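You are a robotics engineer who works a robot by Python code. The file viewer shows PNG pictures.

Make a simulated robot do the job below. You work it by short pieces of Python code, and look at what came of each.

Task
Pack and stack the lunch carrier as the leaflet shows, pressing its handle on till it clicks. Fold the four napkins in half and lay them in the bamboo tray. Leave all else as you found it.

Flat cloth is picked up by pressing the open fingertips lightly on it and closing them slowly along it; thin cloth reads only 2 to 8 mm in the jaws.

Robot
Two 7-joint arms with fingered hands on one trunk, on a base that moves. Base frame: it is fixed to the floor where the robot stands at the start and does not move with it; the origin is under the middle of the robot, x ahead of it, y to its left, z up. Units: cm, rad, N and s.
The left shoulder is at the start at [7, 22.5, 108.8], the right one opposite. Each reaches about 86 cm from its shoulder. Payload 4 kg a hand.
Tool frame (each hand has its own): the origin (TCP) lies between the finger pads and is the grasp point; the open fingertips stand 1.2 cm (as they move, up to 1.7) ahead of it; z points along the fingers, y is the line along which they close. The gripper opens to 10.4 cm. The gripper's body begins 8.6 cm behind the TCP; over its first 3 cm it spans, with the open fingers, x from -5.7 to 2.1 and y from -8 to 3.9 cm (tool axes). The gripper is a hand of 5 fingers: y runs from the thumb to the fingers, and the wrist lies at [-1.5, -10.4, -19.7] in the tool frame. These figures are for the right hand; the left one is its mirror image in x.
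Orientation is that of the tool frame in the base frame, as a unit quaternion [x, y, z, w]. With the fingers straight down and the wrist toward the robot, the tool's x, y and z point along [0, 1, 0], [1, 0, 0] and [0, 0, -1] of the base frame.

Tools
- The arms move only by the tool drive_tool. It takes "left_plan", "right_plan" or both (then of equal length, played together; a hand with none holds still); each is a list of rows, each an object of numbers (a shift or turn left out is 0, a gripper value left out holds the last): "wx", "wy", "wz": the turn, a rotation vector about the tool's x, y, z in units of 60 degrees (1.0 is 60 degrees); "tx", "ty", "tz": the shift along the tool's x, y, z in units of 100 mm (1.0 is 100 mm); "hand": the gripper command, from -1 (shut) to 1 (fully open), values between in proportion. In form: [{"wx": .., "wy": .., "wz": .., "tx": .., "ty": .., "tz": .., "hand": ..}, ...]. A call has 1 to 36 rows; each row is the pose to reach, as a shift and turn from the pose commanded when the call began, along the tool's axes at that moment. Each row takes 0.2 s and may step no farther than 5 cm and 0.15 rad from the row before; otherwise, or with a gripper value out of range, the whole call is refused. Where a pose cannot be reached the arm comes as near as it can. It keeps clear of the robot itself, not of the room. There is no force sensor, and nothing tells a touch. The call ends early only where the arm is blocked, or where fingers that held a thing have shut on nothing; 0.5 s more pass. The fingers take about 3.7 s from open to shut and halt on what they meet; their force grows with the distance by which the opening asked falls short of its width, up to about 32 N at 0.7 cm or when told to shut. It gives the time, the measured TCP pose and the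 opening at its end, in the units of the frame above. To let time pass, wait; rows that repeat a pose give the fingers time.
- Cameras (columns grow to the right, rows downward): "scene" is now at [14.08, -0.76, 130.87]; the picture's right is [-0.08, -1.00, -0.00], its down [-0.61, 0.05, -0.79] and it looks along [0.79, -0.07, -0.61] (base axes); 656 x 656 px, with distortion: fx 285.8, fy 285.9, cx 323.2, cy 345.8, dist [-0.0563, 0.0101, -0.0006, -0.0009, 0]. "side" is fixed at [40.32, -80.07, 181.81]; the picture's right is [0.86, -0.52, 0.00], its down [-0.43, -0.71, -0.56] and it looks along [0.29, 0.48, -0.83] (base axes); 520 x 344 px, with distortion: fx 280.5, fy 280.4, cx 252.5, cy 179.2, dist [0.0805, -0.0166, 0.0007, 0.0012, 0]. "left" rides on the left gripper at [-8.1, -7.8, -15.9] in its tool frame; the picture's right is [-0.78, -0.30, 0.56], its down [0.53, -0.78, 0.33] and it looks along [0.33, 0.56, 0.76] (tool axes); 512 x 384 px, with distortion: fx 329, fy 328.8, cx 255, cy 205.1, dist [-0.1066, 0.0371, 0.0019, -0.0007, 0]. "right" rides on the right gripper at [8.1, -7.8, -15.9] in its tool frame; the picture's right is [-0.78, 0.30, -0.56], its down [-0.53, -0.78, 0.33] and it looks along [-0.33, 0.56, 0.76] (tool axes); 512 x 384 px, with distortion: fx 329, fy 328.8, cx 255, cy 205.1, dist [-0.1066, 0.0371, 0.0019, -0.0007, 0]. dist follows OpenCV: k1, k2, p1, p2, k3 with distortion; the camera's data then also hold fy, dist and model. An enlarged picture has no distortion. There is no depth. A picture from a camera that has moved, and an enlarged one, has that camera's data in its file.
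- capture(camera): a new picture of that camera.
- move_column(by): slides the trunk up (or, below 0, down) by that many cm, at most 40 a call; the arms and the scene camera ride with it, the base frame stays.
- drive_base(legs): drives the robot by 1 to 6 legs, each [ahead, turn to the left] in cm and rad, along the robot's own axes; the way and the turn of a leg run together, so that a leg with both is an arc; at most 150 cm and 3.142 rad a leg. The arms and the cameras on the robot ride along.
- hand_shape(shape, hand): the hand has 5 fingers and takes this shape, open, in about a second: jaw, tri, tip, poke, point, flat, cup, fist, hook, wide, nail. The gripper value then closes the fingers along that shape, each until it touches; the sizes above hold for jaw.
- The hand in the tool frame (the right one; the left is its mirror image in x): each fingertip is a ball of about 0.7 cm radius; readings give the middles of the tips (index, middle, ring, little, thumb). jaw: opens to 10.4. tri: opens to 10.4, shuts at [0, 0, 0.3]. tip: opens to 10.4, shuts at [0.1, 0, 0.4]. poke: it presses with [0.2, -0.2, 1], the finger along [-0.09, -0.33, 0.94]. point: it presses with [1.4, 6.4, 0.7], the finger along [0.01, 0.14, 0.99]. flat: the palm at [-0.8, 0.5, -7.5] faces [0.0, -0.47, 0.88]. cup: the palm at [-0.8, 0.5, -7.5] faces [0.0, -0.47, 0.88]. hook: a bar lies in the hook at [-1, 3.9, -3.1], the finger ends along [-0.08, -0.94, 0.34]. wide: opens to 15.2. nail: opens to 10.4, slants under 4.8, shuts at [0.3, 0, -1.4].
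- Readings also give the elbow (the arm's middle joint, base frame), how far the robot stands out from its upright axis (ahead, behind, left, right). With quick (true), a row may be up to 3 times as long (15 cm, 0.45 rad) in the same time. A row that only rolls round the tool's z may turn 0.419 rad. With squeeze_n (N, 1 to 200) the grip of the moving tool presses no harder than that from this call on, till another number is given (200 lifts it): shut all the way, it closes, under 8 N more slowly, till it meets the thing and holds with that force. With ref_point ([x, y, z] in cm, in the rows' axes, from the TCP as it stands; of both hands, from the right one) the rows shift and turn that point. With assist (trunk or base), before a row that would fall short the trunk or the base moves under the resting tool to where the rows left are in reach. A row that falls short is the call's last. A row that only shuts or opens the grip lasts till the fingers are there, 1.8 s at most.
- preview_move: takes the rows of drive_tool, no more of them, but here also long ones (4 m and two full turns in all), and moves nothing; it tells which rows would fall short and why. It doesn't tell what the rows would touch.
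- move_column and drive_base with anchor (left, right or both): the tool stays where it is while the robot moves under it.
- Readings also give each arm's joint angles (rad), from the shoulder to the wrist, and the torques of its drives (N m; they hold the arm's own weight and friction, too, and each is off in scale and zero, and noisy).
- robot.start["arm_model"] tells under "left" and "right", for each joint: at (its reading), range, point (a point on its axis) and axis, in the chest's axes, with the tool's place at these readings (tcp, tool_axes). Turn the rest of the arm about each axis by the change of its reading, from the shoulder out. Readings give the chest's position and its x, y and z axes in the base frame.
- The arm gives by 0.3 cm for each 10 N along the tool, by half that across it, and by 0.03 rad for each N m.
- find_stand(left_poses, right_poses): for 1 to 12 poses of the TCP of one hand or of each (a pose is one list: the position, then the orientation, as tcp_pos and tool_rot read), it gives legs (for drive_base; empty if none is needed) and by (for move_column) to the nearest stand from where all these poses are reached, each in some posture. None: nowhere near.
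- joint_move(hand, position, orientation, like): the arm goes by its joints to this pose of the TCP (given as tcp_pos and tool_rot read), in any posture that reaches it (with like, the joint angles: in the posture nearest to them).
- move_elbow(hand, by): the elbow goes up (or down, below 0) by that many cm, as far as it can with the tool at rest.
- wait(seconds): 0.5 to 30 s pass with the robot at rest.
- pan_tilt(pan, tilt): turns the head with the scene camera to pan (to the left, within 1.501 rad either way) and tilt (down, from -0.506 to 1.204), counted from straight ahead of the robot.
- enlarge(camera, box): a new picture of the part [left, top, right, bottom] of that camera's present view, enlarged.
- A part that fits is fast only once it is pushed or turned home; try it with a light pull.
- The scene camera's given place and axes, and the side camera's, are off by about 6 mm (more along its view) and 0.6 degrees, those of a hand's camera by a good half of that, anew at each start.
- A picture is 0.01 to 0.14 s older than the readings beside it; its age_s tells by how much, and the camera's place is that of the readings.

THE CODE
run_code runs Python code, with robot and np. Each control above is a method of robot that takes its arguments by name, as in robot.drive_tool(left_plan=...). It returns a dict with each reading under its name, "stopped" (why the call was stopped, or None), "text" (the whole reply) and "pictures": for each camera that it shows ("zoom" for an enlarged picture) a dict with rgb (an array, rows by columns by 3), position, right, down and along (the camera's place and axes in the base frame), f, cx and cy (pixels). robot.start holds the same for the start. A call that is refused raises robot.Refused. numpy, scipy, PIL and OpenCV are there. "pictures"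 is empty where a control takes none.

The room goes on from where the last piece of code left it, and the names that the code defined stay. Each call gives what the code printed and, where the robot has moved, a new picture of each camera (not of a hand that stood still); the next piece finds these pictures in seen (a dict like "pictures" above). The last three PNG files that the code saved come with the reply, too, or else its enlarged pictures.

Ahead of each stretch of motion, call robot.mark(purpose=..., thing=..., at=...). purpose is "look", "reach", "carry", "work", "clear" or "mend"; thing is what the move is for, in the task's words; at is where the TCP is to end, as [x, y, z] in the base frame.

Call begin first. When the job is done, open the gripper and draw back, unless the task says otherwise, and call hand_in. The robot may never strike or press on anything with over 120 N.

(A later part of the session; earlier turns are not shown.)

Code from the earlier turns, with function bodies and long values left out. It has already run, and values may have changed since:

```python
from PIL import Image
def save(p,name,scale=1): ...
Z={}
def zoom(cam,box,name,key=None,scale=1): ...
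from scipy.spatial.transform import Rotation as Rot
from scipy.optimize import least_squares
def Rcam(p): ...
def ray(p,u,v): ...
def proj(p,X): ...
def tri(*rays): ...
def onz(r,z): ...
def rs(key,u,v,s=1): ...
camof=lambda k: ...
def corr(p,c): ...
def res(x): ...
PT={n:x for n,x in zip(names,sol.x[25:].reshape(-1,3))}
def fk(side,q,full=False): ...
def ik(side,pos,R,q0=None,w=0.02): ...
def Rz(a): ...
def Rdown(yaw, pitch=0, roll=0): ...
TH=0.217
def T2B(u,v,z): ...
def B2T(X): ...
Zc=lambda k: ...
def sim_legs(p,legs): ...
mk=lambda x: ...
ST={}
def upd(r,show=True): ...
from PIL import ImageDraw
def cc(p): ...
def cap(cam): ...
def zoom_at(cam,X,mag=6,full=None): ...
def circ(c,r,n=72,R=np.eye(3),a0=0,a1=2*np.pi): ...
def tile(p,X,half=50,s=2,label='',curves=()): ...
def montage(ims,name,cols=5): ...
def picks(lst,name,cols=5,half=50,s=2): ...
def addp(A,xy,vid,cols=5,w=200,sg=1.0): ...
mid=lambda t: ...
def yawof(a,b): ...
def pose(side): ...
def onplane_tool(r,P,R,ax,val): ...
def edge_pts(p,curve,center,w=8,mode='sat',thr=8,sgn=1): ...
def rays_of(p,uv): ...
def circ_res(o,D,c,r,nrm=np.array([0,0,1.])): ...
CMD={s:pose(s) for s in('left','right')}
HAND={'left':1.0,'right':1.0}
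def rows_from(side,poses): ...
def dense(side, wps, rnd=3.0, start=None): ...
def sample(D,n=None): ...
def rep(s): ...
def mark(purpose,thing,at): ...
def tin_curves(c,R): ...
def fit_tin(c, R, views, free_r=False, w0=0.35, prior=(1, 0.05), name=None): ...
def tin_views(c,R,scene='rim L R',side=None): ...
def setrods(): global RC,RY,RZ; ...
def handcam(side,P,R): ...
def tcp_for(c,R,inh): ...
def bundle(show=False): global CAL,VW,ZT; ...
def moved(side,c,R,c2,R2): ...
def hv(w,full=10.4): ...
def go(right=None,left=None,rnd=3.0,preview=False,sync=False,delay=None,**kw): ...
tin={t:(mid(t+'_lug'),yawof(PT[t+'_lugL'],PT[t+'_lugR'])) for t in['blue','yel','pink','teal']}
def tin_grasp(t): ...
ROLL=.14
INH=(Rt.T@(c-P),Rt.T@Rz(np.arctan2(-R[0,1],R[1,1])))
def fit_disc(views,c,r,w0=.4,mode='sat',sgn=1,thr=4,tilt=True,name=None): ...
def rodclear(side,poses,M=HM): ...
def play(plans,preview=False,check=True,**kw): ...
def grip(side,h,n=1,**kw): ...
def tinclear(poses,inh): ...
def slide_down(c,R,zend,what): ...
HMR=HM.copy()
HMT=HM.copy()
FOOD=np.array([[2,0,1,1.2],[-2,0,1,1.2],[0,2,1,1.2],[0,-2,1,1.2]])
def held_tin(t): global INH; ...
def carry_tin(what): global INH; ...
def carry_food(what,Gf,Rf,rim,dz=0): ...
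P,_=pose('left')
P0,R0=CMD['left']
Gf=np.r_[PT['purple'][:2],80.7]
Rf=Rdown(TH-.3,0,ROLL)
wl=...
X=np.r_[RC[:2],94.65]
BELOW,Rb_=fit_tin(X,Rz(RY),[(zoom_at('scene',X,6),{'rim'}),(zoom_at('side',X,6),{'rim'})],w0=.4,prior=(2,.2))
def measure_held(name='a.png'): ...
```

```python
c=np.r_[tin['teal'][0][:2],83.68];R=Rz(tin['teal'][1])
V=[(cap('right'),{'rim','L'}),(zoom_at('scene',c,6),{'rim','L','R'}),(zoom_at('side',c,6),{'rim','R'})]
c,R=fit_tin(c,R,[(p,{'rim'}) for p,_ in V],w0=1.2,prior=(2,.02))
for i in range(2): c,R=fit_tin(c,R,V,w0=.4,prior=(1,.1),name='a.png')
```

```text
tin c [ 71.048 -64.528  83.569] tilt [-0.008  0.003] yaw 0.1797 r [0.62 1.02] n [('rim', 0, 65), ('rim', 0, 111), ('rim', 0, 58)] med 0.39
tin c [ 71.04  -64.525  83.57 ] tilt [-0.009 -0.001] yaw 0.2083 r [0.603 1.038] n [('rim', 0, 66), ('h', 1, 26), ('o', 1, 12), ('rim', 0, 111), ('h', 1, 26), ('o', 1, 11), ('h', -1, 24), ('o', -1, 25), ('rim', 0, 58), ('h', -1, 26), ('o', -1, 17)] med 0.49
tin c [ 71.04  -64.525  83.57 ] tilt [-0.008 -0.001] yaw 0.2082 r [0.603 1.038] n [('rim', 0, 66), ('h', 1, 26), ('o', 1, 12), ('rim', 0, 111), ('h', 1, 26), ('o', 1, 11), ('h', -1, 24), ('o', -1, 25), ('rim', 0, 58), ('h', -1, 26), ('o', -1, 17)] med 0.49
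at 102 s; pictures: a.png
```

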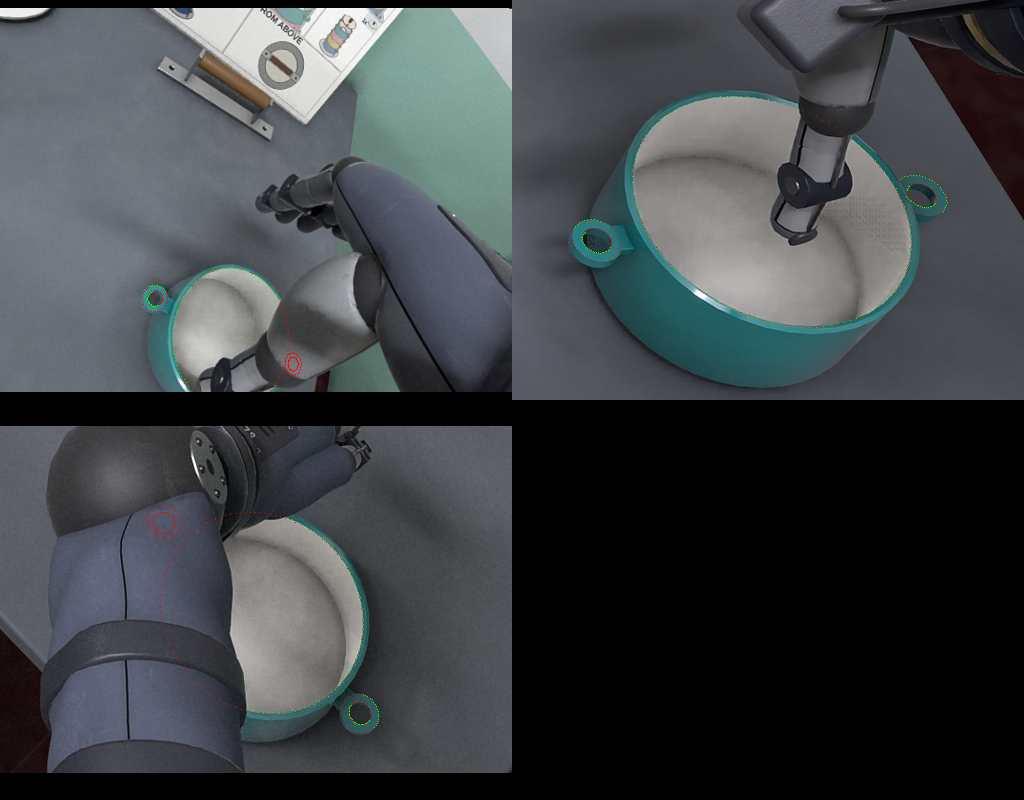

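```python
tin['teal']=(c.copy(),0.208)
G,Rb=tin_grasp('teal');G[2]=81.65
HAND['right']=.82
mark('mend','teal tin',G)
r=go(right=[(G+[0,0,6],Rb,.82,1.5),(G,Rb,.82,1.8)],rnd=2)
r=grip('right',0.35,squeeze_n=14);print(ST['right_fingertips'])
r=grip('right',0.35,n=6);print(ST['right_fingertips'])
held_tin('teal')
```

```text
right t 105.0 at [ 70.87 -63.97  81.74] err [-0.067  0.065  0.09 ] rot err [-0.     0.003 -0.003] open 14.04 q [1.091, 1.459, -1.827, 1.969, 0.386, -0.539, 1.269] chest z 123.65
right t 106.0 at [ 70.92 -63.96  81.78] err [-0.017  0.075  0.13 ] rot err [-0.001 -0.002 -0.003] open 12.34 q [1.087, 1.459, -1.827, 1.97, 0.37, -0.536, 1.283] chest z 123.65
[[0.64, 6.92, -0.31], [-1.09, 6.6, 0.0], [-2.75, 6.25, -0.17], [-4.47, 5.78, -2.09], [0.14, -6.94, -0.37]]
right t 107.8 at [ 70.91 -63.97  81.89] err [-0.027  0.065  0.24 ] rot err [-0.001 -0.002  0.   ] open 11.88 q [1.091, 1.461, -1.826, 1.972, 0.375, -0.536, 1.274] chest z 123.65
[[0.58, 6.8, -0.31], [-1.09, 6.54, 0.01], [-2.76, 6.24, -0.19], [-4.47, 5.78, -2.09], [0.02, -6.79, -0.37]]
tin c [ 71.043 -64.485  83.667] tilt [-0.015  0.003] yaw 0.1966 r [0.62 1.02] n [('rim', 0, 75), ('h', 1, 25), ('o', 1, 16), ('rim', 0, 70)] med 0.49
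[-0.534  0.026 -1.776] [[0.58, 6.8, -0.31], [-1.09, 6.54, 0.01], [-2.76, 6.24, -0.19], [-4.47, 5.78, -2.09], [0.02, -6.79, -0.37]]
at 108 s; pictures: scene, right, side, 400_zoom.png, 402_zoom.png
```

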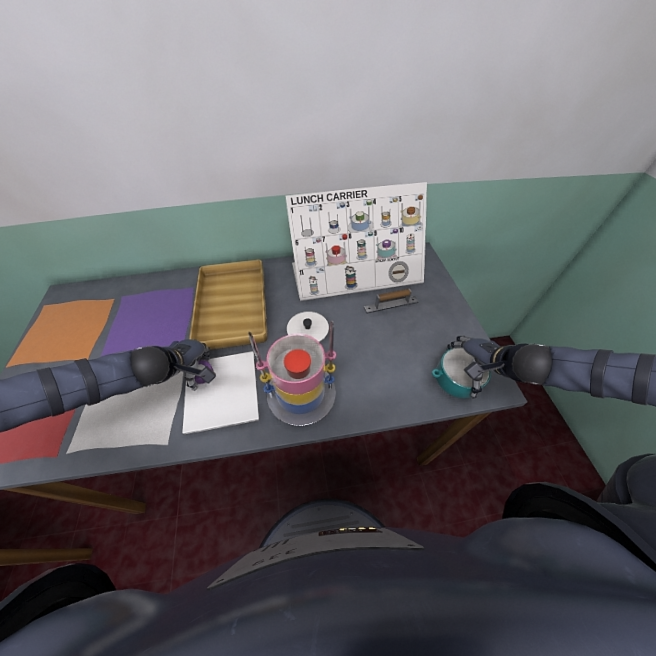

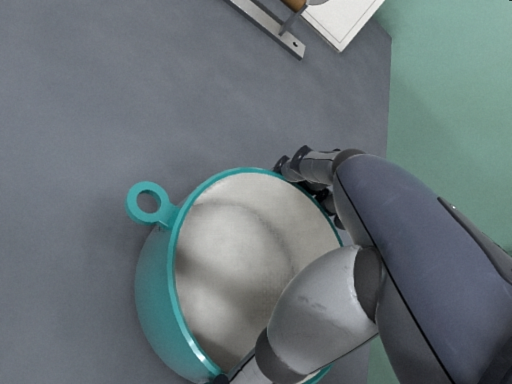

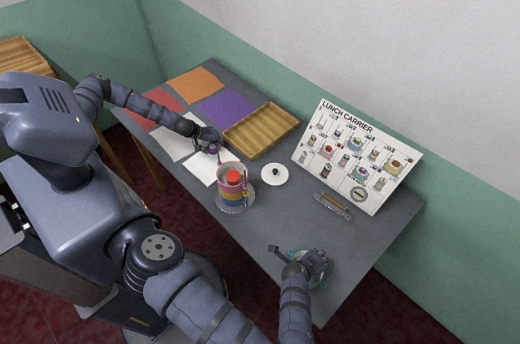

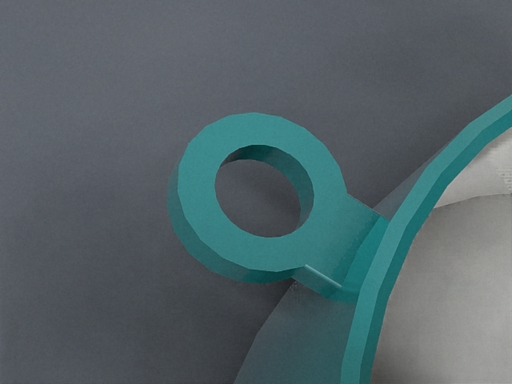

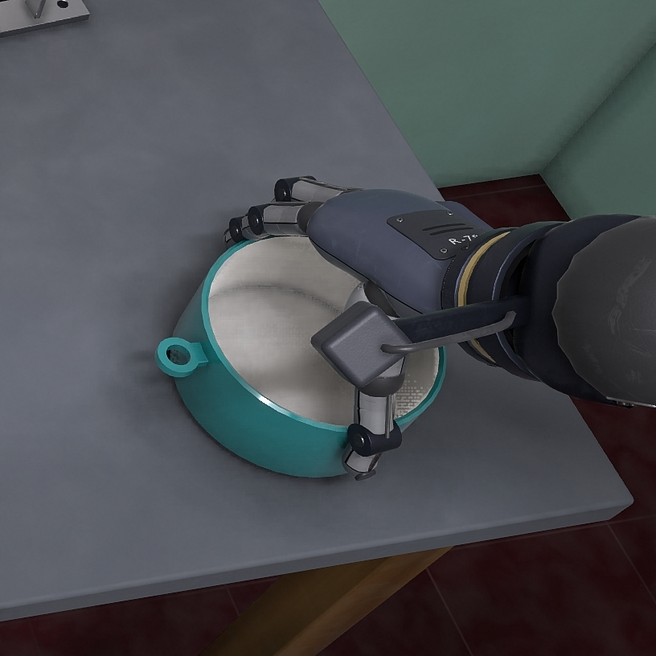

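```python
P0=CMD['right'][0];Pg,Rg=tcp_for([RC[0],RC[1],RZ+2.6],Rz(RY),INH)
mark('carry','teal tin',Pg)
go(right=[(P0+[0,0,2.5],None,None,.7)])
c,R=measure_held();P,Rt=pose('right');d=Rt.T@(c-P)-INH[0];print(d,ST['right_fingertips'])
if abs(d[2])<.3 and np.linalg.norm(R[:2,2])<.06:
    INH=(Rt.T@(c-P),Rt.T@R)
    c,R=carry_tin('teal tin')
```

```text
right t 109.1 at [ 70.94 -64.05  84.19] err [ 0.003 -0.015  0.04 ] rot err [ 0.    -0.    -0.003] open 12.04 q [1.127, 1.506, -1.801, 2.023, 0.482, -0.569, 1.176] chest z 123.65
pred [ 71.074 -64.568  85.966]
tin c [ 71.062 -64.51   85.852] tilt [-0.027  0.005] yaw 0.1845 r [0.62 1.02] n [('rim', 0, 53), ('h', 1, 25), ('o', 1, 16), ('rim', 0, 66), ('h', 1, 10)] med 0.79
tin c [ 71.061 -64.51   85.852] tilt [-0.027  0.005] yaw 0.1843 r [0.62 1.02] n [('rim', 0, 53), ('h', 1, 25), ('o', 1, 16), ('rim', 0, 66), ('h', 1, 10)] med 0.78
[ 0.059 -0.001  0.114] [[0.52, 6.54, -0.18], [-1.09, 6.57, 0.11], [-2.65, 6.14, -0.21], [-4.47, 5.78, -2.09], [0.18, -6.69, -0.35]]
0.88
right t 112.9 at [ 64.49 -23.17 105.36] err [-0.021  0.06  -0.017] rot err [ 0.001 -0.    -0.   ] open 12.02 q [1.635, 0.351, -1.569, 2.098, 1.019, -1.641, 1.703] chest z 123.46
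pred [ 64.671 -23.635 107.016]
tin c [ 64.653 -23.669 107.114] tilt [ 0.034 -0.005] yaw 0.2319 r [0.621 1.02 ] n [('rim', 0, 59), ('h', 1, 25), ('o', 1, 16), ('rim', 0, 78), ('h', 1, 26), ('o', 1, 19), ('h', -1, 11), ('o', -1, 4)] med 0.54
tin c [ 64.654 -23.669 107.114] tilt [ 0.034 -0.005] yaw 0.2319 r [0.621 1.02 ] n [('rim', 0, 59), ('h', 1, 25), ('o', 1, 16), ('rim', 0, 78), ('h', 1, 26), ('o', 1, 19), ('h', -1, 11), ('o', -1, 4)] med 0.53
[ 64.692 -23.693 104.433] 0.22016325870809092
at 113 s; pictures: scene, right, side, a.png, b.png
```

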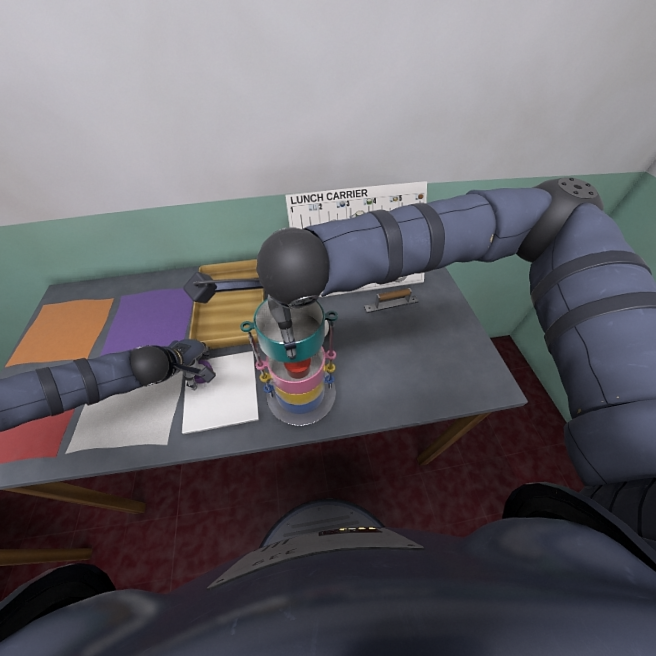

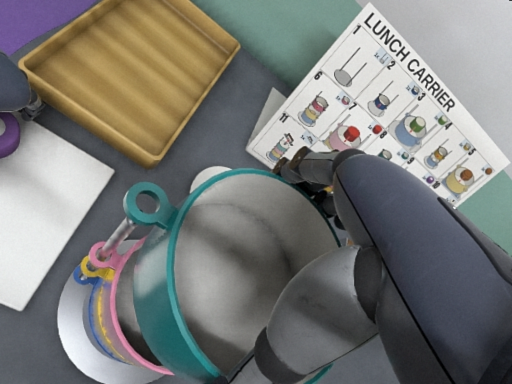

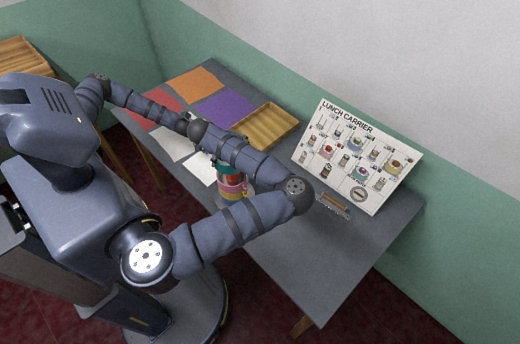

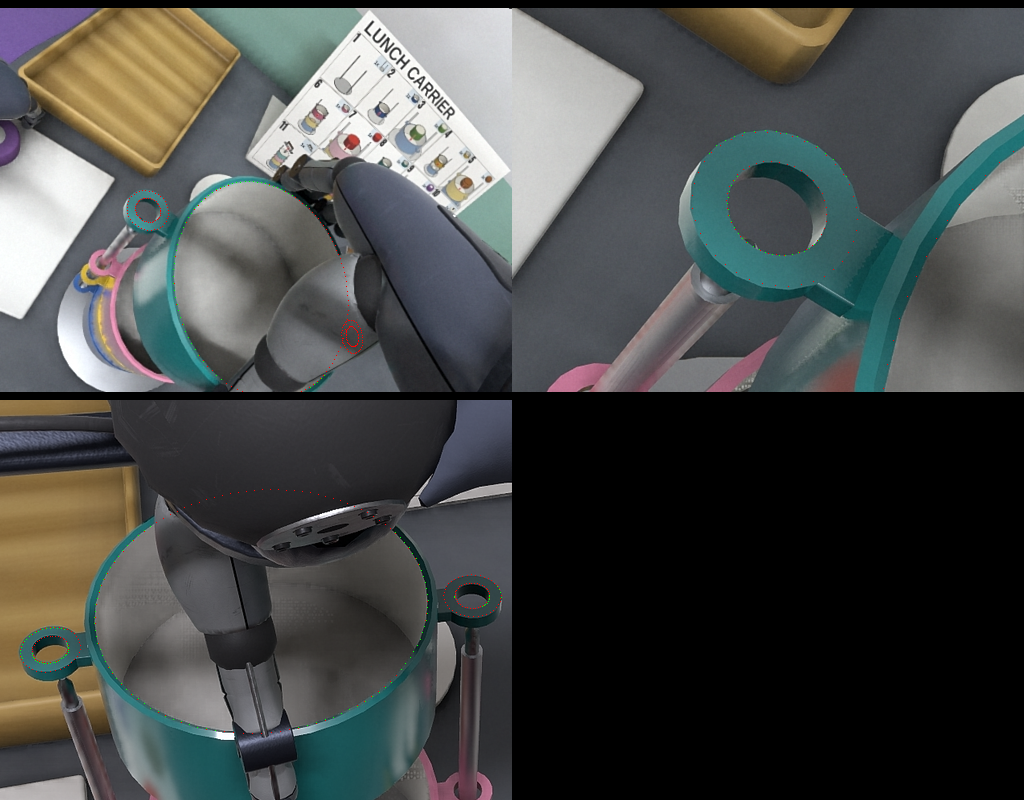

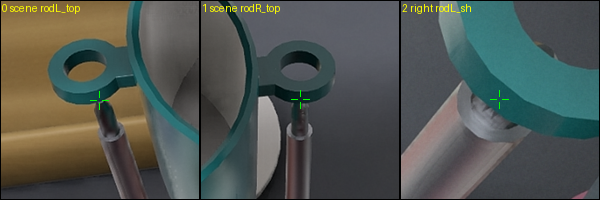

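```python
c,R=slide_down(c,R,99.84,'teal tin');print(ST['right_fingertips'])
```

```text
right t 115.0 at [ 64.58 -23.22  98.09] err [ 0.008  0.053 -0.006] rot err [-0.001  0.001 -0.003] open 11.96 q [1.517, 0.328, -1.716, 2.091, 0.808, -1.595, 1.789] chest z 123.63
tin c [ 64.656 -23.718  99.897] tilt [0.015 0.   ] yaw 0.2195 r [0.62 1.02] n [('rim', 0, 58), ('h', 1, 26), ('o', 1, 9), ('rim', 0, 52)] med 0.44
[[0.52, 6.54, -0.18], [-1.18, 6.38, 0.1], [-2.87, 6.07, -0.07], [-4.47, 5.78, -2.09], [-0.08, -6.79, -0.31]]
at 115 s; pictures: scene, right, side, a.png
```

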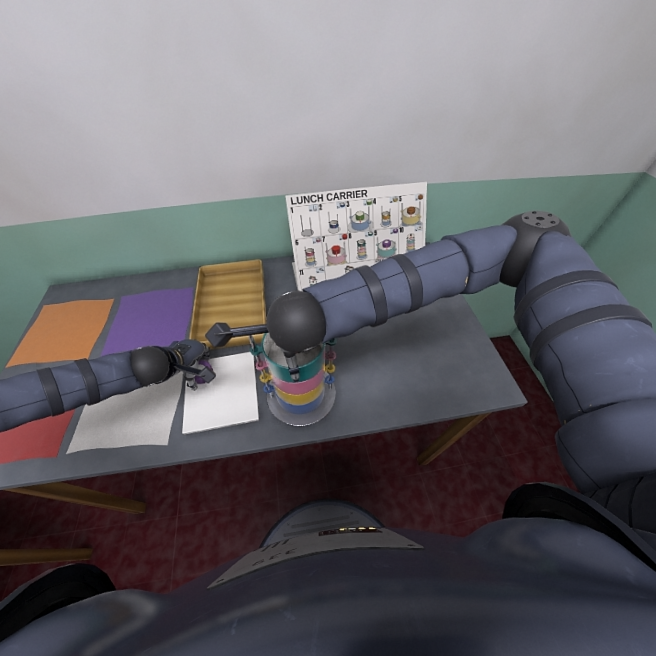

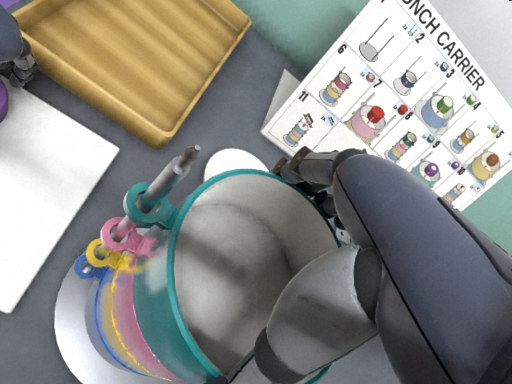

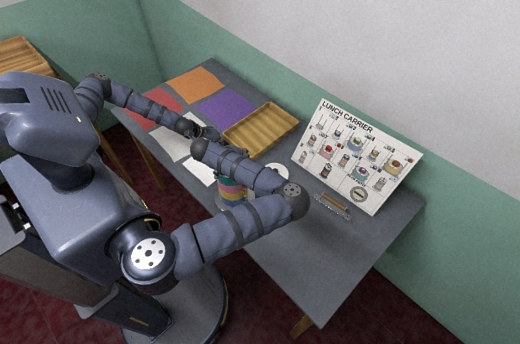

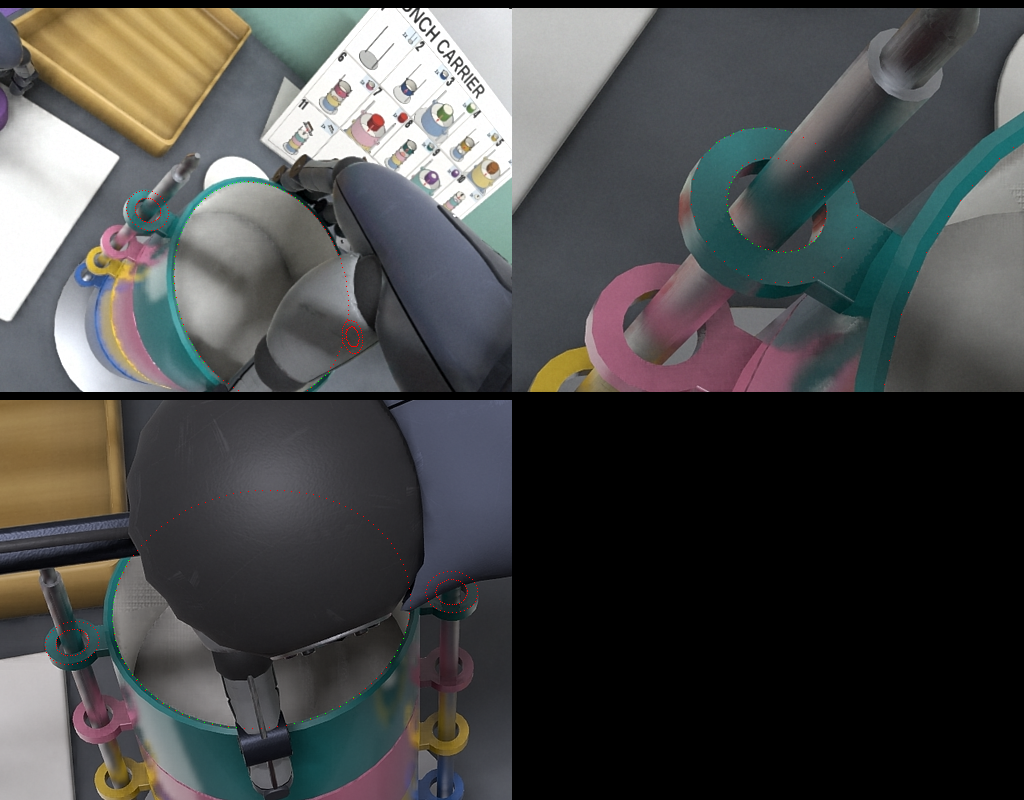

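```python
mark('clear','teal tin',CMD['right'][0]+[0,0,9])
grip('right',.82)
P0,R0=CMD['right']
Gl=np.r_[PT['knob'][:2],80.6]
for yw in(1.15,1.0):
    Rl_=Rdown(TH+yw)
    wr=[(np.r_[P0[:2],107],None,None,4),(T2B(14,-5,107),Rdown(TH+yw*.8),.5),(Gl+[0,0,18],Rl_,None),(Gl,Rl_,None,2.5)]
    print(rodclear('right',sample(dense('right',wr,4),150),HMR));go(right=wr,rnd=4,preview=True)
    q,e,mg=ik('right',B2T(Gl)-np.array([-45,0.3,123.6]),Rdown(yw),ST['right_joint angles']);print(q,e,mg,fk('right',q,True)[2][[3,5]]+[-45,.3,123.6])
```

```text
right t 116.3 at [ 64.58 -23.2   98.1 ] err [0.008 0.073 0.004] rot err [-0.001  0.001 -0.003] open 13.91 q [1.515, 0.328, -1.716, 2.089, 0.808, -1.595, 1.787] chest z 123.62
(1.41, 49, 'rodR_top', 12)
20 rows; every row is in reach
right fingertips at the last pose, as now bent (base frame): [[86.4, -16.0, 81.4], [88.1, -16.1, 81.4], [89.7, -16.4, 81.8], [91.2, -17.4, 83.7], [83.9, -31.1, 81.5]]
[ 0.996  0.202 -1.069  0.774  1.41  -0.93  -0.867] 5.818985768002295e-05 0.6037337104767618 [[-10.068 -27.096 106.646]
 [ 17.589 -14.442 100.335]]
(1.55, 48, 'rodR_top', 12)
19 rows; every row is in reach
right fingertips at the last pose, as now bent (base frame): [[87.5, -16.2, 81.4], [89.1, -16.6, 81.4], [90.7, -17.2, 81.8], [92.0, -18.3, 83.7], [82.7, -30.7, 81.5]]
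[ 0.978  0.249 -1.115  0.89   1.304 -0.851 -0.601] 3.5385290001047964e-05 0.6503343843660498 [[-10.632 -28.572 106.223]
 [ 16.104 -13.896 100.335]]
at 116 s; pictures: scene, right, side
```

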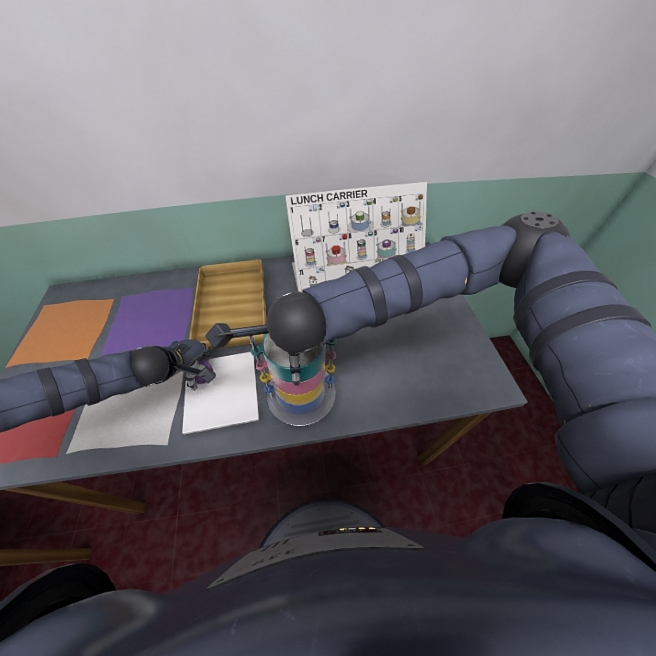

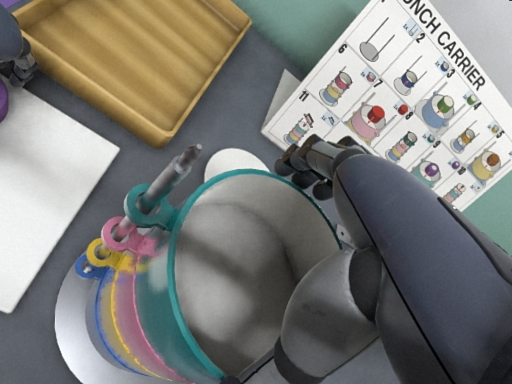

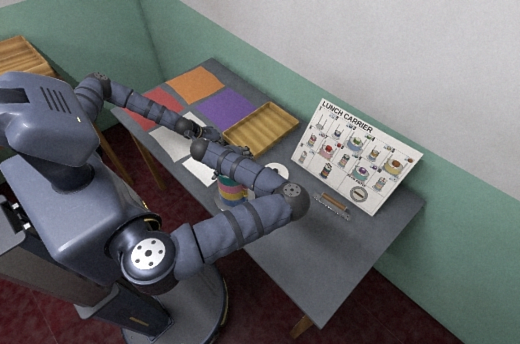

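```python
Rl_=Rdown(TH+1.15)
wr=[(np.r_[P0[:2],108],None,None,4),(T2B(14,-4.5,108),Rdown(TH+.9),.4),(Gl+[0,0,19],Rl_,.35),(Gl+[0,0,11],Rl_,.35)]
print(rodclear('right',sample(dense('right',wr,4),150),HMR))
mark('reach','lid',Gl)
r=go(right=wr,rnd=4)
r=upd(robot.hand_shape(shape='tri',hand='right'));HAND['right']=1.0;print(r['right_fingertips'])
X=np.r_[RC[:2],99.85]
BELOW,Rb_=fit_tin(X,Rz(RY),[(zoom_at('scene',X,5),{'rim'}),(zoom_at('side',X,6),{'rim'})],w0=.4,prior=(2,.2))
mark('reach','purple cake',Gf)
r=grip('left',hv(4.0),squeeze_n=4);print(ST['left_fingertips'])
F=cap('right');p=zoom_at('right',PT['knob'],2.5,F);Z['lid']=p
im,_=tile(p,PT['knob'],190,2,'',[circ(PT['knob'],1.2,40),circ(np.r_[PT['knob'][:2],78.7],5.9,120)]);im.save('a.png')
```

```text
(2.42, 67, 'rodR_top', 12)
right t 119.7 at [ 85.46 -23.43  91.59] err [ 0.039  0.001 -0.01 ] rot err [-0.002 -0.004 -0.003] open 9.83 q [1.288, 0.347, -1.435, 1.04, 1.667, -0.906, -0.6] chest z 123.6
[[0.91, 5.8, 0.34], [-0.84, 5.89, 0.47], [-2.46, -0.78, -5.19], [-3.63, -0.87, -5.52], [0.05, -6.02, 0.13]]
tin c [ 64.677 -23.751  99.849] tilt [-0.002 -0.005] yaw 0.2202 r [0.62 1.02] n [('rim', 0, 109), ('rim', 0, 116)] med 0.49
left t 121.7 at [67.93  2.61 80.69] err [ 0.099 -0.026 -0.01 ] rot err [-0.004  0.     0.001] open 5.37 q [1.211, 0.946, -1.843, 1.777, 0.478, -0.745, 1.08] chest z 123.6
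[[0.07, 3.41, 0.43], [0.95, -0.35, -5.07], [2.58, -0.73, -5.92], [3.64, -0.86, -6.5], [-0.04, -3.41, 0.34]]
at 122 s; pictures: scene, right, left, side, a.png
```

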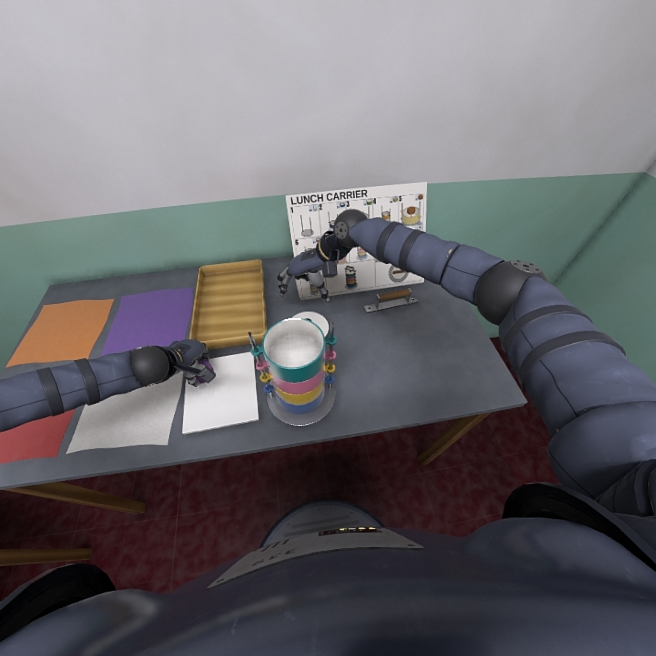

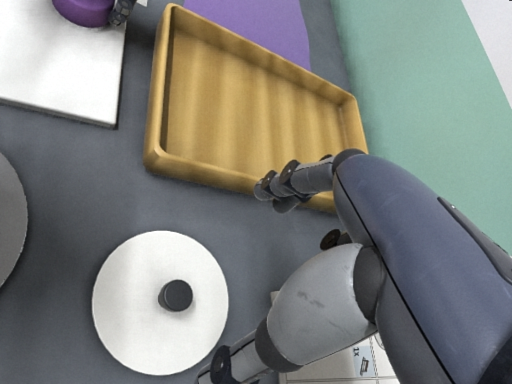

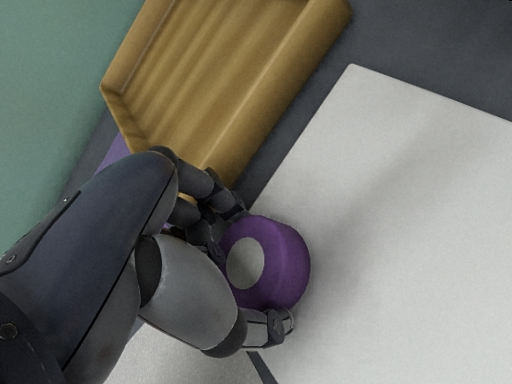

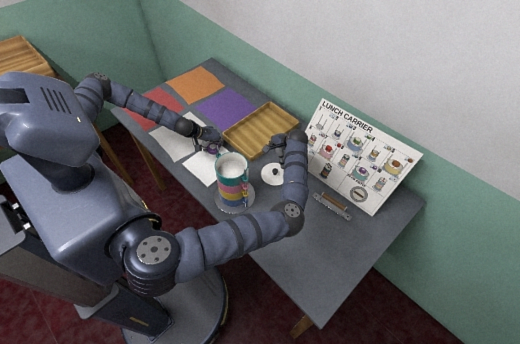

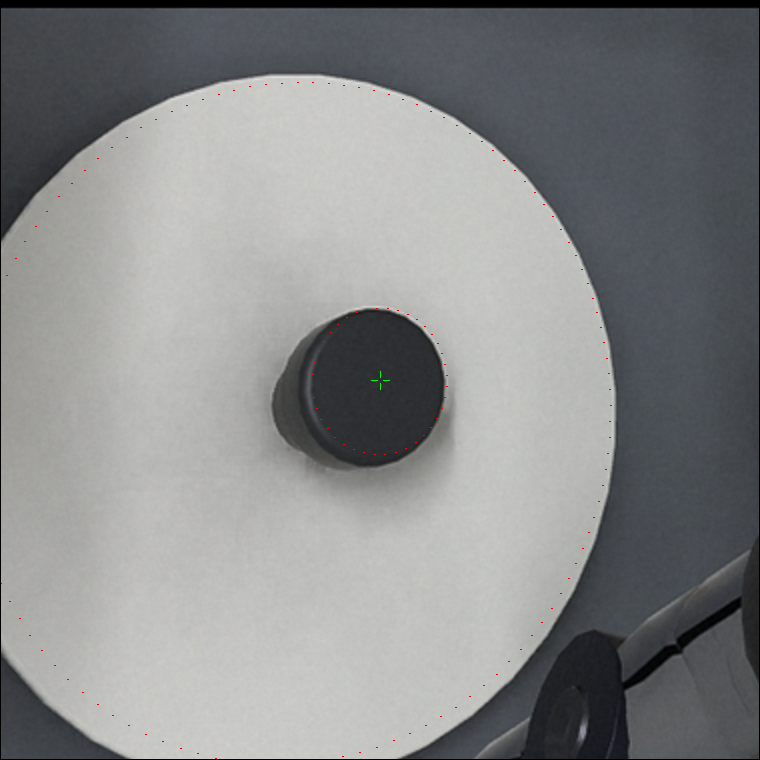

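```python
x=fit_disc([cap('right'),zoom_at('side',PT['knob'],6),zoom_at('scene',PT['knob'],6)],np.r_[PT['knob'][:2],78.7],6.0,mode='lum',sgn=-1,tilt=False,thr=10)
LID=x.copy();Gl=np.r_[x[:2],80.8]
Rp=Rdown(RY,0,ROLL);Gp=np.r_[BELOW[:2],Gf[2]+99.85-83.94]+Rz(RY)@[.1,-.2,0];g=B2T(Gf)
wl=[(Gf+[0,0,8],Rf,None),(T2B(g[0]*.7,17,103),None,None),(T2B(g[0]*.3,11.5,109),Rp,None),(np.r_[Gp[:2],109],Rp,None),(Gp+[0,0,2.2],Rp,None),(Gp,Rp,None,.9)]
cl=rodclear('left',sample(dense('left',wl,3.5),200),np.r_[HMT,FOOD]);print(cl);assert cl[0]>1
wr=[(Gl+[0,0,3],Rl_,hv(5),1.3),(Gl,Rl_,hv(5),1.0)]
mark('carry','purple cake',Gp);go(left=wl,right=wr,rnd=3.5);print(ST['left_fingertips'],ST['right_fingertips'],B2T(ST['right_elbow']))
p=zoom_at('left',Gp,2);p['rgb']=(255*(p['rgb']/255.)**.6).astype(np.uint8);save(p,'a.png',1.5)
```

```text
[ 85.203 -23.582  78.939   6.105   0.     -0.   ] [60, 40, 30] 0.656953154479778
(2.0, 113, 'rodL_top', 22)
right t 125.8 at [ 85.28 -23.58  80.83] err [0.077 0.002 0.03 ] rot err [-0.004 -0.004 -0.004] open 5.02 q [1.122, 0.241, -1.428, 0.796, 1.709, -0.787, -0.833] chest z 123.66
left t 125.8 at [ 64.98 -23.92  96.65] err [0.161 0.004 0.04 ] rot err [-0.003  0.001  0.   ] open 5.29 q [1.564, 0.25, -1.801, 2.023, 0.864, -1.644, 1.787] chest z 123.66
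[[0.07, 3.41, 0.43], [0.84, -0.3, -5.65], [2.47, -0.6, -6.18], [3.65, -0.58, -6.81], [0.1, -3.39, 0.37]] [[0.92, 3.18, 0.44], [-0.84, 3.19, 0.4], [-2.51, -0.67, -5.49], [-3.73, -0.81, -6.1], [-0.07, -3.3, 0.23]] [ -8.62  -28.876 109.8  ]
at 126 s; pictures: scene, right, left, side, a.png
```

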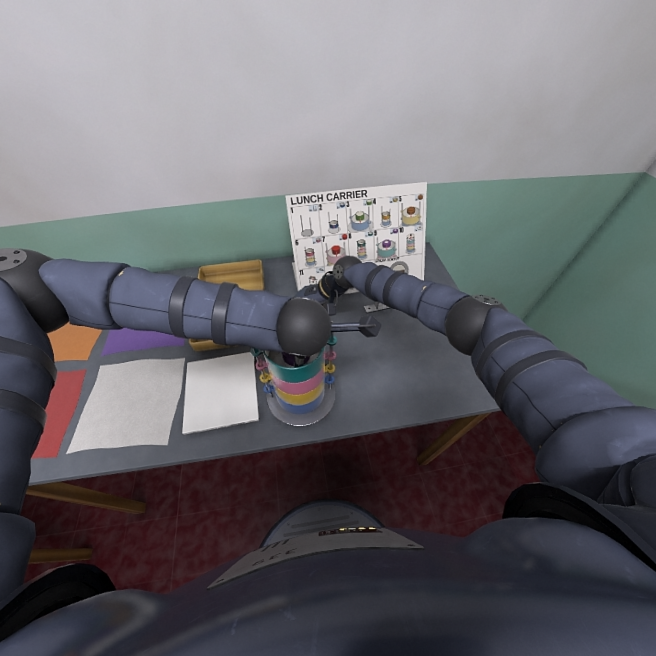

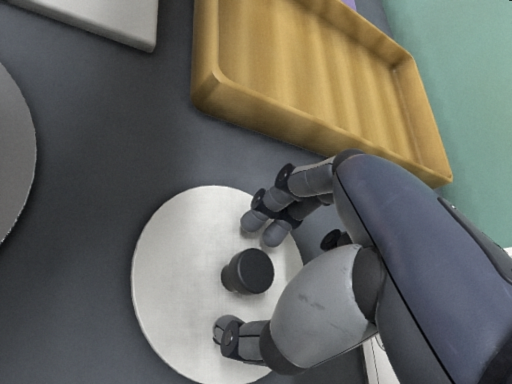

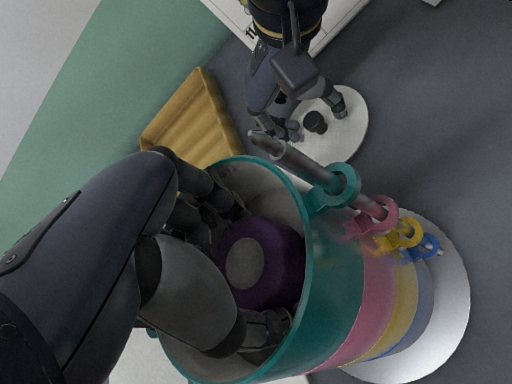

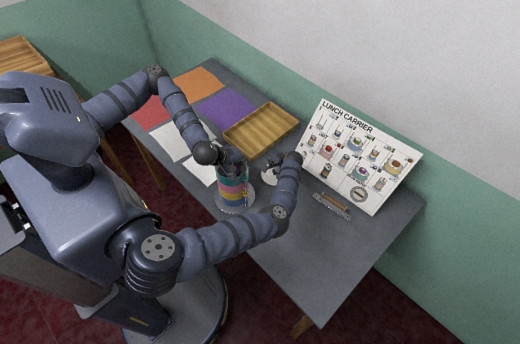

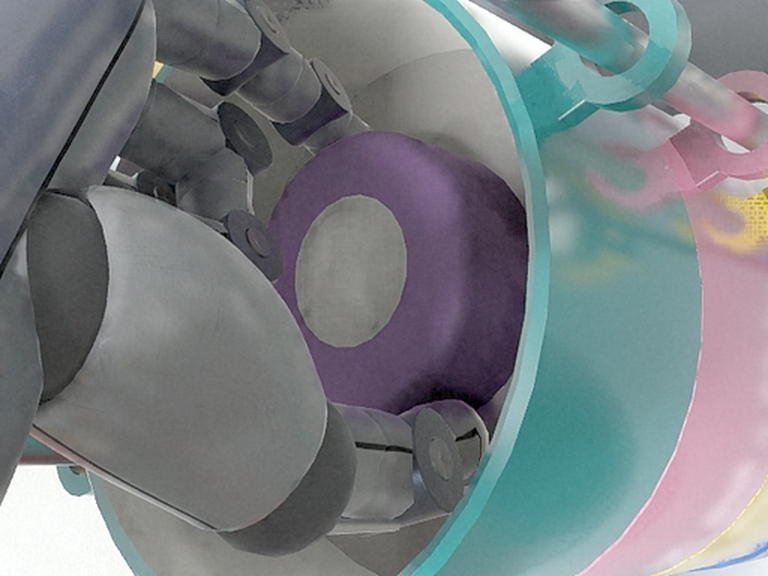

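```python
mark('clear','purple cake',T2B(6,19,107))
grip('left',hv(6.6));print(ST['left_fingertips'])
P,_=pose('left');assert np.linalg.norm(P-CMD['left'][0])<.3
P0,R0=CMD['left']
wl=[(P0+[0,0,5],None,None,2.5),(np.r_[P0[:2],107.8],None,None),(T2B(6,19,107.8),Rdown(TH-1.0),None)]
print(rodclear('left',sample(dense('left',wl,3),200),HMT))
r=go(left=wl,rnd=3)
X=np.r_[RC[:2],99.85]
BELOW,Rb_=fit_tin(X,Rz(RY),[(zoom_at('scene',X,5),{'rim'}),(zoom_at('side',X,6),{'rim'}),(cap('left'),{'rim'})],w0=.4,prior=(2,.2))
F=cap('right')
x=fit_disc([F,Z['lid']],np.r_[PT['knob'][:2],78.8],6.05,mode='lum',sgn=-1,tilt=False,thr=10)
P,Rt=pose('right');print(Rt.T@(x[:3]-P))
p=zoom_at('right',PT['knob'],3,F)
im,_=tile(p,PT['knob'],190,2,'',[circ(PT['knob'],1.2,40),circ(np.r_[x[:2],81.15],1.2,40)]);im.save('a.png')
save(zoom_at('scene',X,5),'b.png')
```

```text
left t 127.1 at [ 64.97 -23.94  96.7 ] err [ 0.151 -0.016  0.09 ] rot err [-0.003  0.001  0.   ] open 6.72 q [1.564, 0.25, -1.801, 2.023, 0.864, -1.644, 1.787] chest z 123.66
[[0.03, 3.91, 0.37], [0.88, -0.31, -4.81], [2.52, -0.57, -5.74], [3.7, -0.7, -6.44], [-0.03, -4.14, 0.32]]
(2.59, 103, 'rodL_top', 12)
left t 130.2 at [ 66.38  -3.71 107.83] err [0.111 0.089 0.03 ] rot err [-0.006 -0.    -0.002] open 6.75 q [1.616, 1.079, -1.506, 1.906, 1.747, -1.023, -0.194] chest z 123.66
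tin c [ 64.708 -23.73   99.815] tilt [-0.006 -0.004] yaw 0.2202 r [0.62 1.02] n [('rim', 0, 109), ('rim', 0, 117), ('rim', 0, 114)] med 0.64
[ 85.285 -23.566  78.739   6.147   0.     -0.   ] [37, 54] 0.33401534742469136
[-0.027  0.009  2.101]
at 130 s; pictures: scene, left, side, a.png, b.png
```

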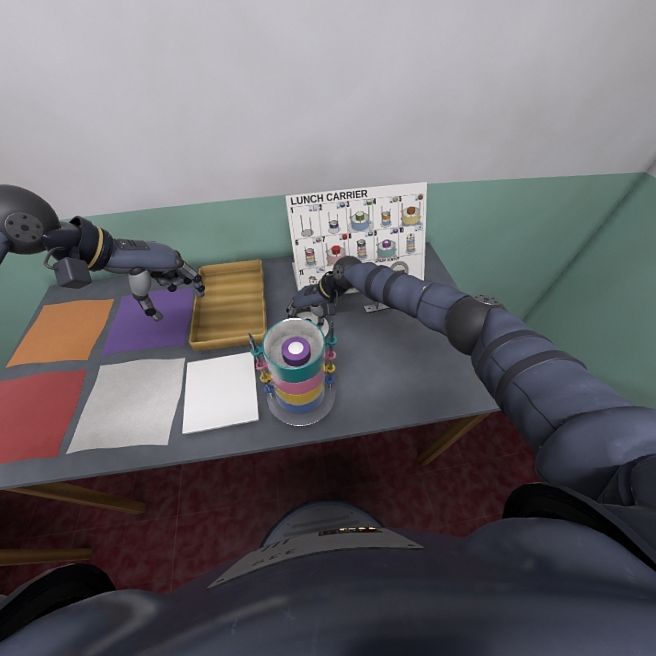

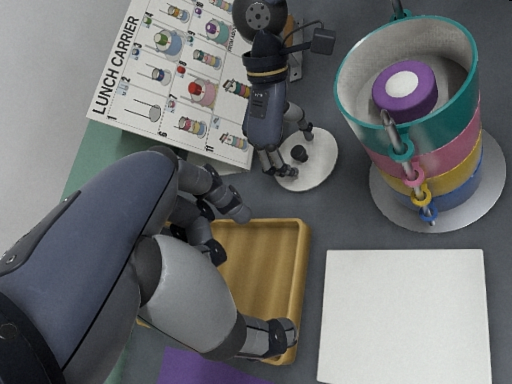

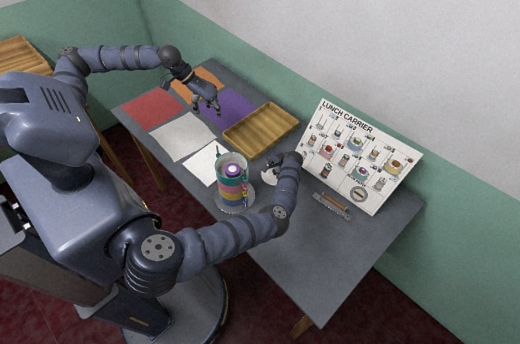

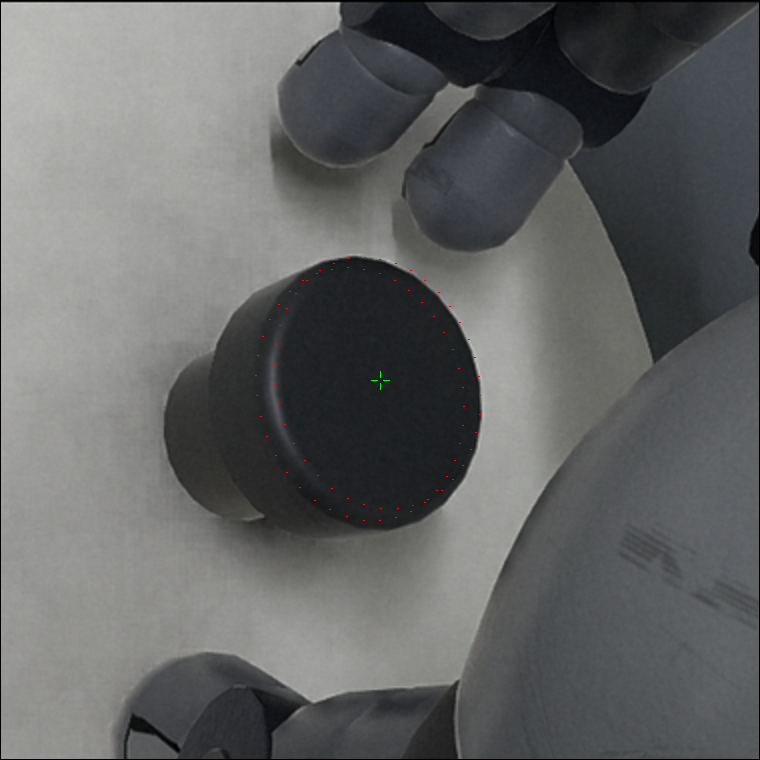

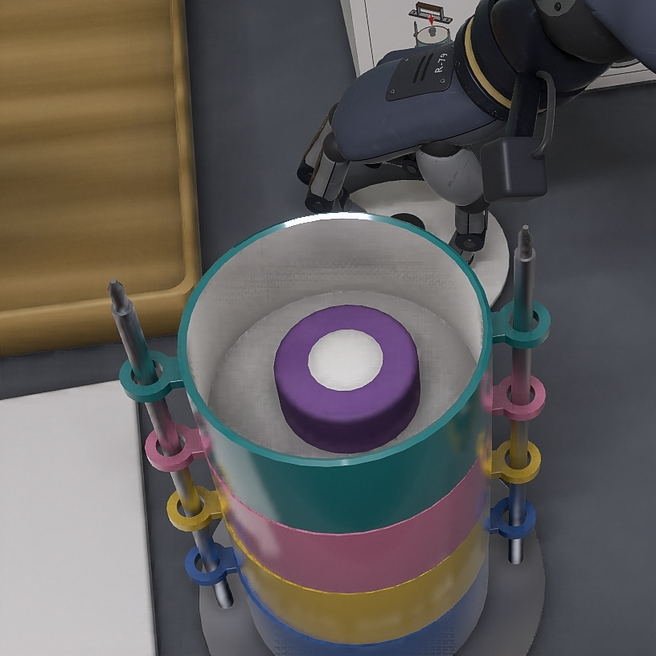

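```python
LID=x.copy()
mark('reach','lid',CMD['right'][0])
r=grip('right',hv(0.8),n=4,squeeze_n=10);print(ST['right_fingertips'])
F=cap('right')
x=fit_disc([F],LID[:3],6.147,mode='lum',sgn=-1,tilt=True,thr=10)
P,Rt=pose('right');print(Rt.T@(x[:3]-P))
```

```text
right t 132.0 at [ 85.26 -23.57  80.8 ] err [0.057 0.012 0.   ] rot err [-0.004 -0.004 -0.004] open 1.94 q [1.122, 0.239, -1.428, 0.796, 1.709, -0.787, -0.833] chest z 123.66
[[0.9, 1.47, 0.43], [-0.76, 1.63, 0.39], [-2.4, -0.73, -6.26], [-3.62, -0.79, -6.95], [0.01, -1.81, 0.29]]
[ 75.69  -29.144  96.276   0.      0.     -0.   ] [37] 5.681484145143861e-07
[  8.143  -7.488 -15.485]
at 132 s; pictures: scene, right, side
```

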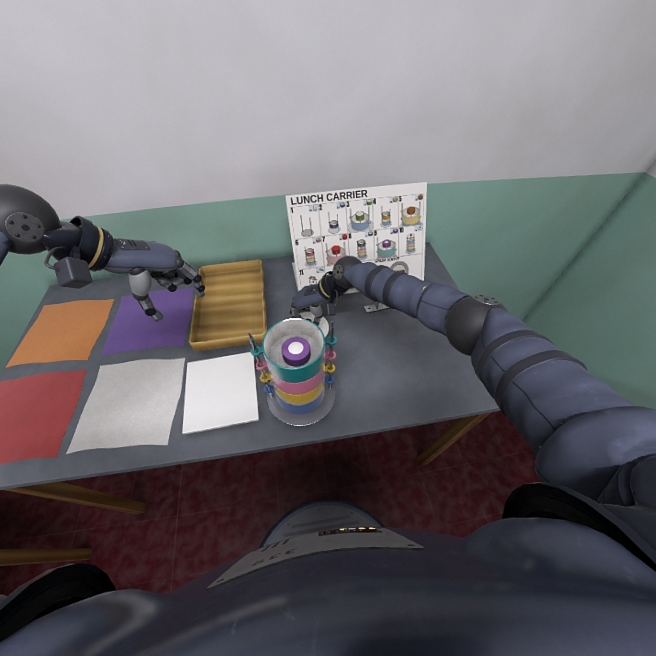

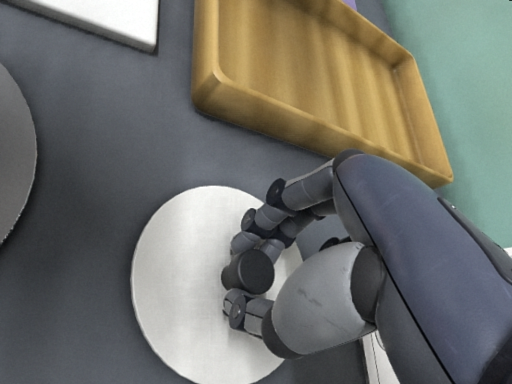

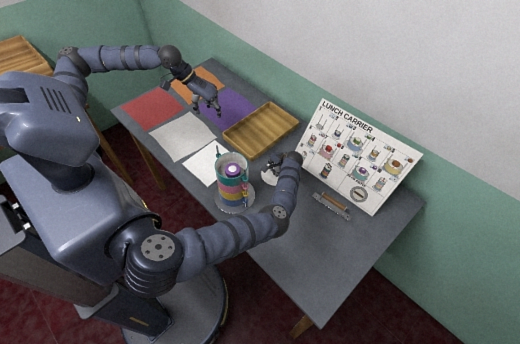

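```python
def fit_disc(views,c,r,w0=.4,mode='sat',sgn=1,thr=4,tilt=True,name=None,rs_=None,R0=None):
    x=np.r_[c,r,0,0]
    if R0 is not None: x[4:]=R0
    Rn=lambda x:Rot.from_rotvec([x[4],x[5],0]).as_matrix()
    for wcm in(w0,w0/2,.1):
        D=[]
        for p in views:
            q=cc(p);k=p['f']/((x[:3]-q['position'])@q['along'])
            uv,_=edge_pts(p,circ(x[:3],x[3],90,Rn(x)),x[:3],w=max(2.5,wcm*k),thr=thr,mode=mode,sgn=sgn)
            if len(uv): D.append((*rays_of(p,uv),p,uv))
        s=least_squares(lambda x:np.concatenate([circ_res(o,d,x[:3],x[3],Rn(x)[:,2])/.03 for o,d,_,_ in D]+[x[4:]/(.3 if tilt else 1e-4),[(x[3]-r)/(rs_ or .1)]]),x,loss='cauchy');x=s.x
    print(x,[len(e[1]) for e in D],np.median(abs(s.fun)))
    if name:
        ims=[]
        for p in views:
            im=Image.fromarray(p['rgb']);d=ImageDraw.Draw(im)
            for a in proj(cc(p),circ(x[:3],x[3],120,Rn(x))): d.point(tuple(np.round(a)),fill=(255,0,0))
            M=Image.new('RGB',(512,400));M.paste(im,((512-im.width)//2,(400-im.height)//2));ims.append(M)
        montage(ims,name,2)
    return x
P0=CMD['right'][0];Rp=Rdown(TH+.55);Pg=np.r_[BELOW[:2],103.5]
wr=[(P0+[0,0,3],None,None,1.5),(P0+[0,0,16],None,None),(T2B(15.5,-3,108.6),None,None),(np.r_[Pg[:2],108.6],Rp,None),(Pg,Rp,None,2)]
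LIDS=np.array([[5.6*np.cos(a),5.6*np.sin(a),2.3,.5] for a in np.linspace(0,2*np.pi,40)])
print(rodclear('right',sample(dense('right',wr,2.5),200),np.r_[HMT,LIDS]))
mark('carry','lid',Pg-[0,0,1.3]);go(right=wr,rnd=2.5)
P,Rt=pose('right');X=P+Rt@[0,0,2.08]
x=fit_disc([cap('right'),cap('left'),zoom_at('scene',X,5),zoom_at('side',X,6)],X,6.12,mode='lum',sgn=-1,thr=10,name='a.png');print(BELOW)
```

```text
(0.92, 199, 'rodR_top', 55)
right t 135.8 at [ 64.65 -23.64 103.49] err [-0.058  0.09  -0.01 ] rot err [-0.001  0.003  0.001] open 1.89 q [1.588, 0.529, -1.604, 2.147, 0.986, -1.25, 1.169] chest z 123.7
[ 64.728 -23.66  101.397   6.164   0.021  -0.008] [55, 69, 67, 26] 0.8695214816939245
[ 64.708 -23.73   99.815]
at 136 s; pictures: scene, right, side, a.png
```

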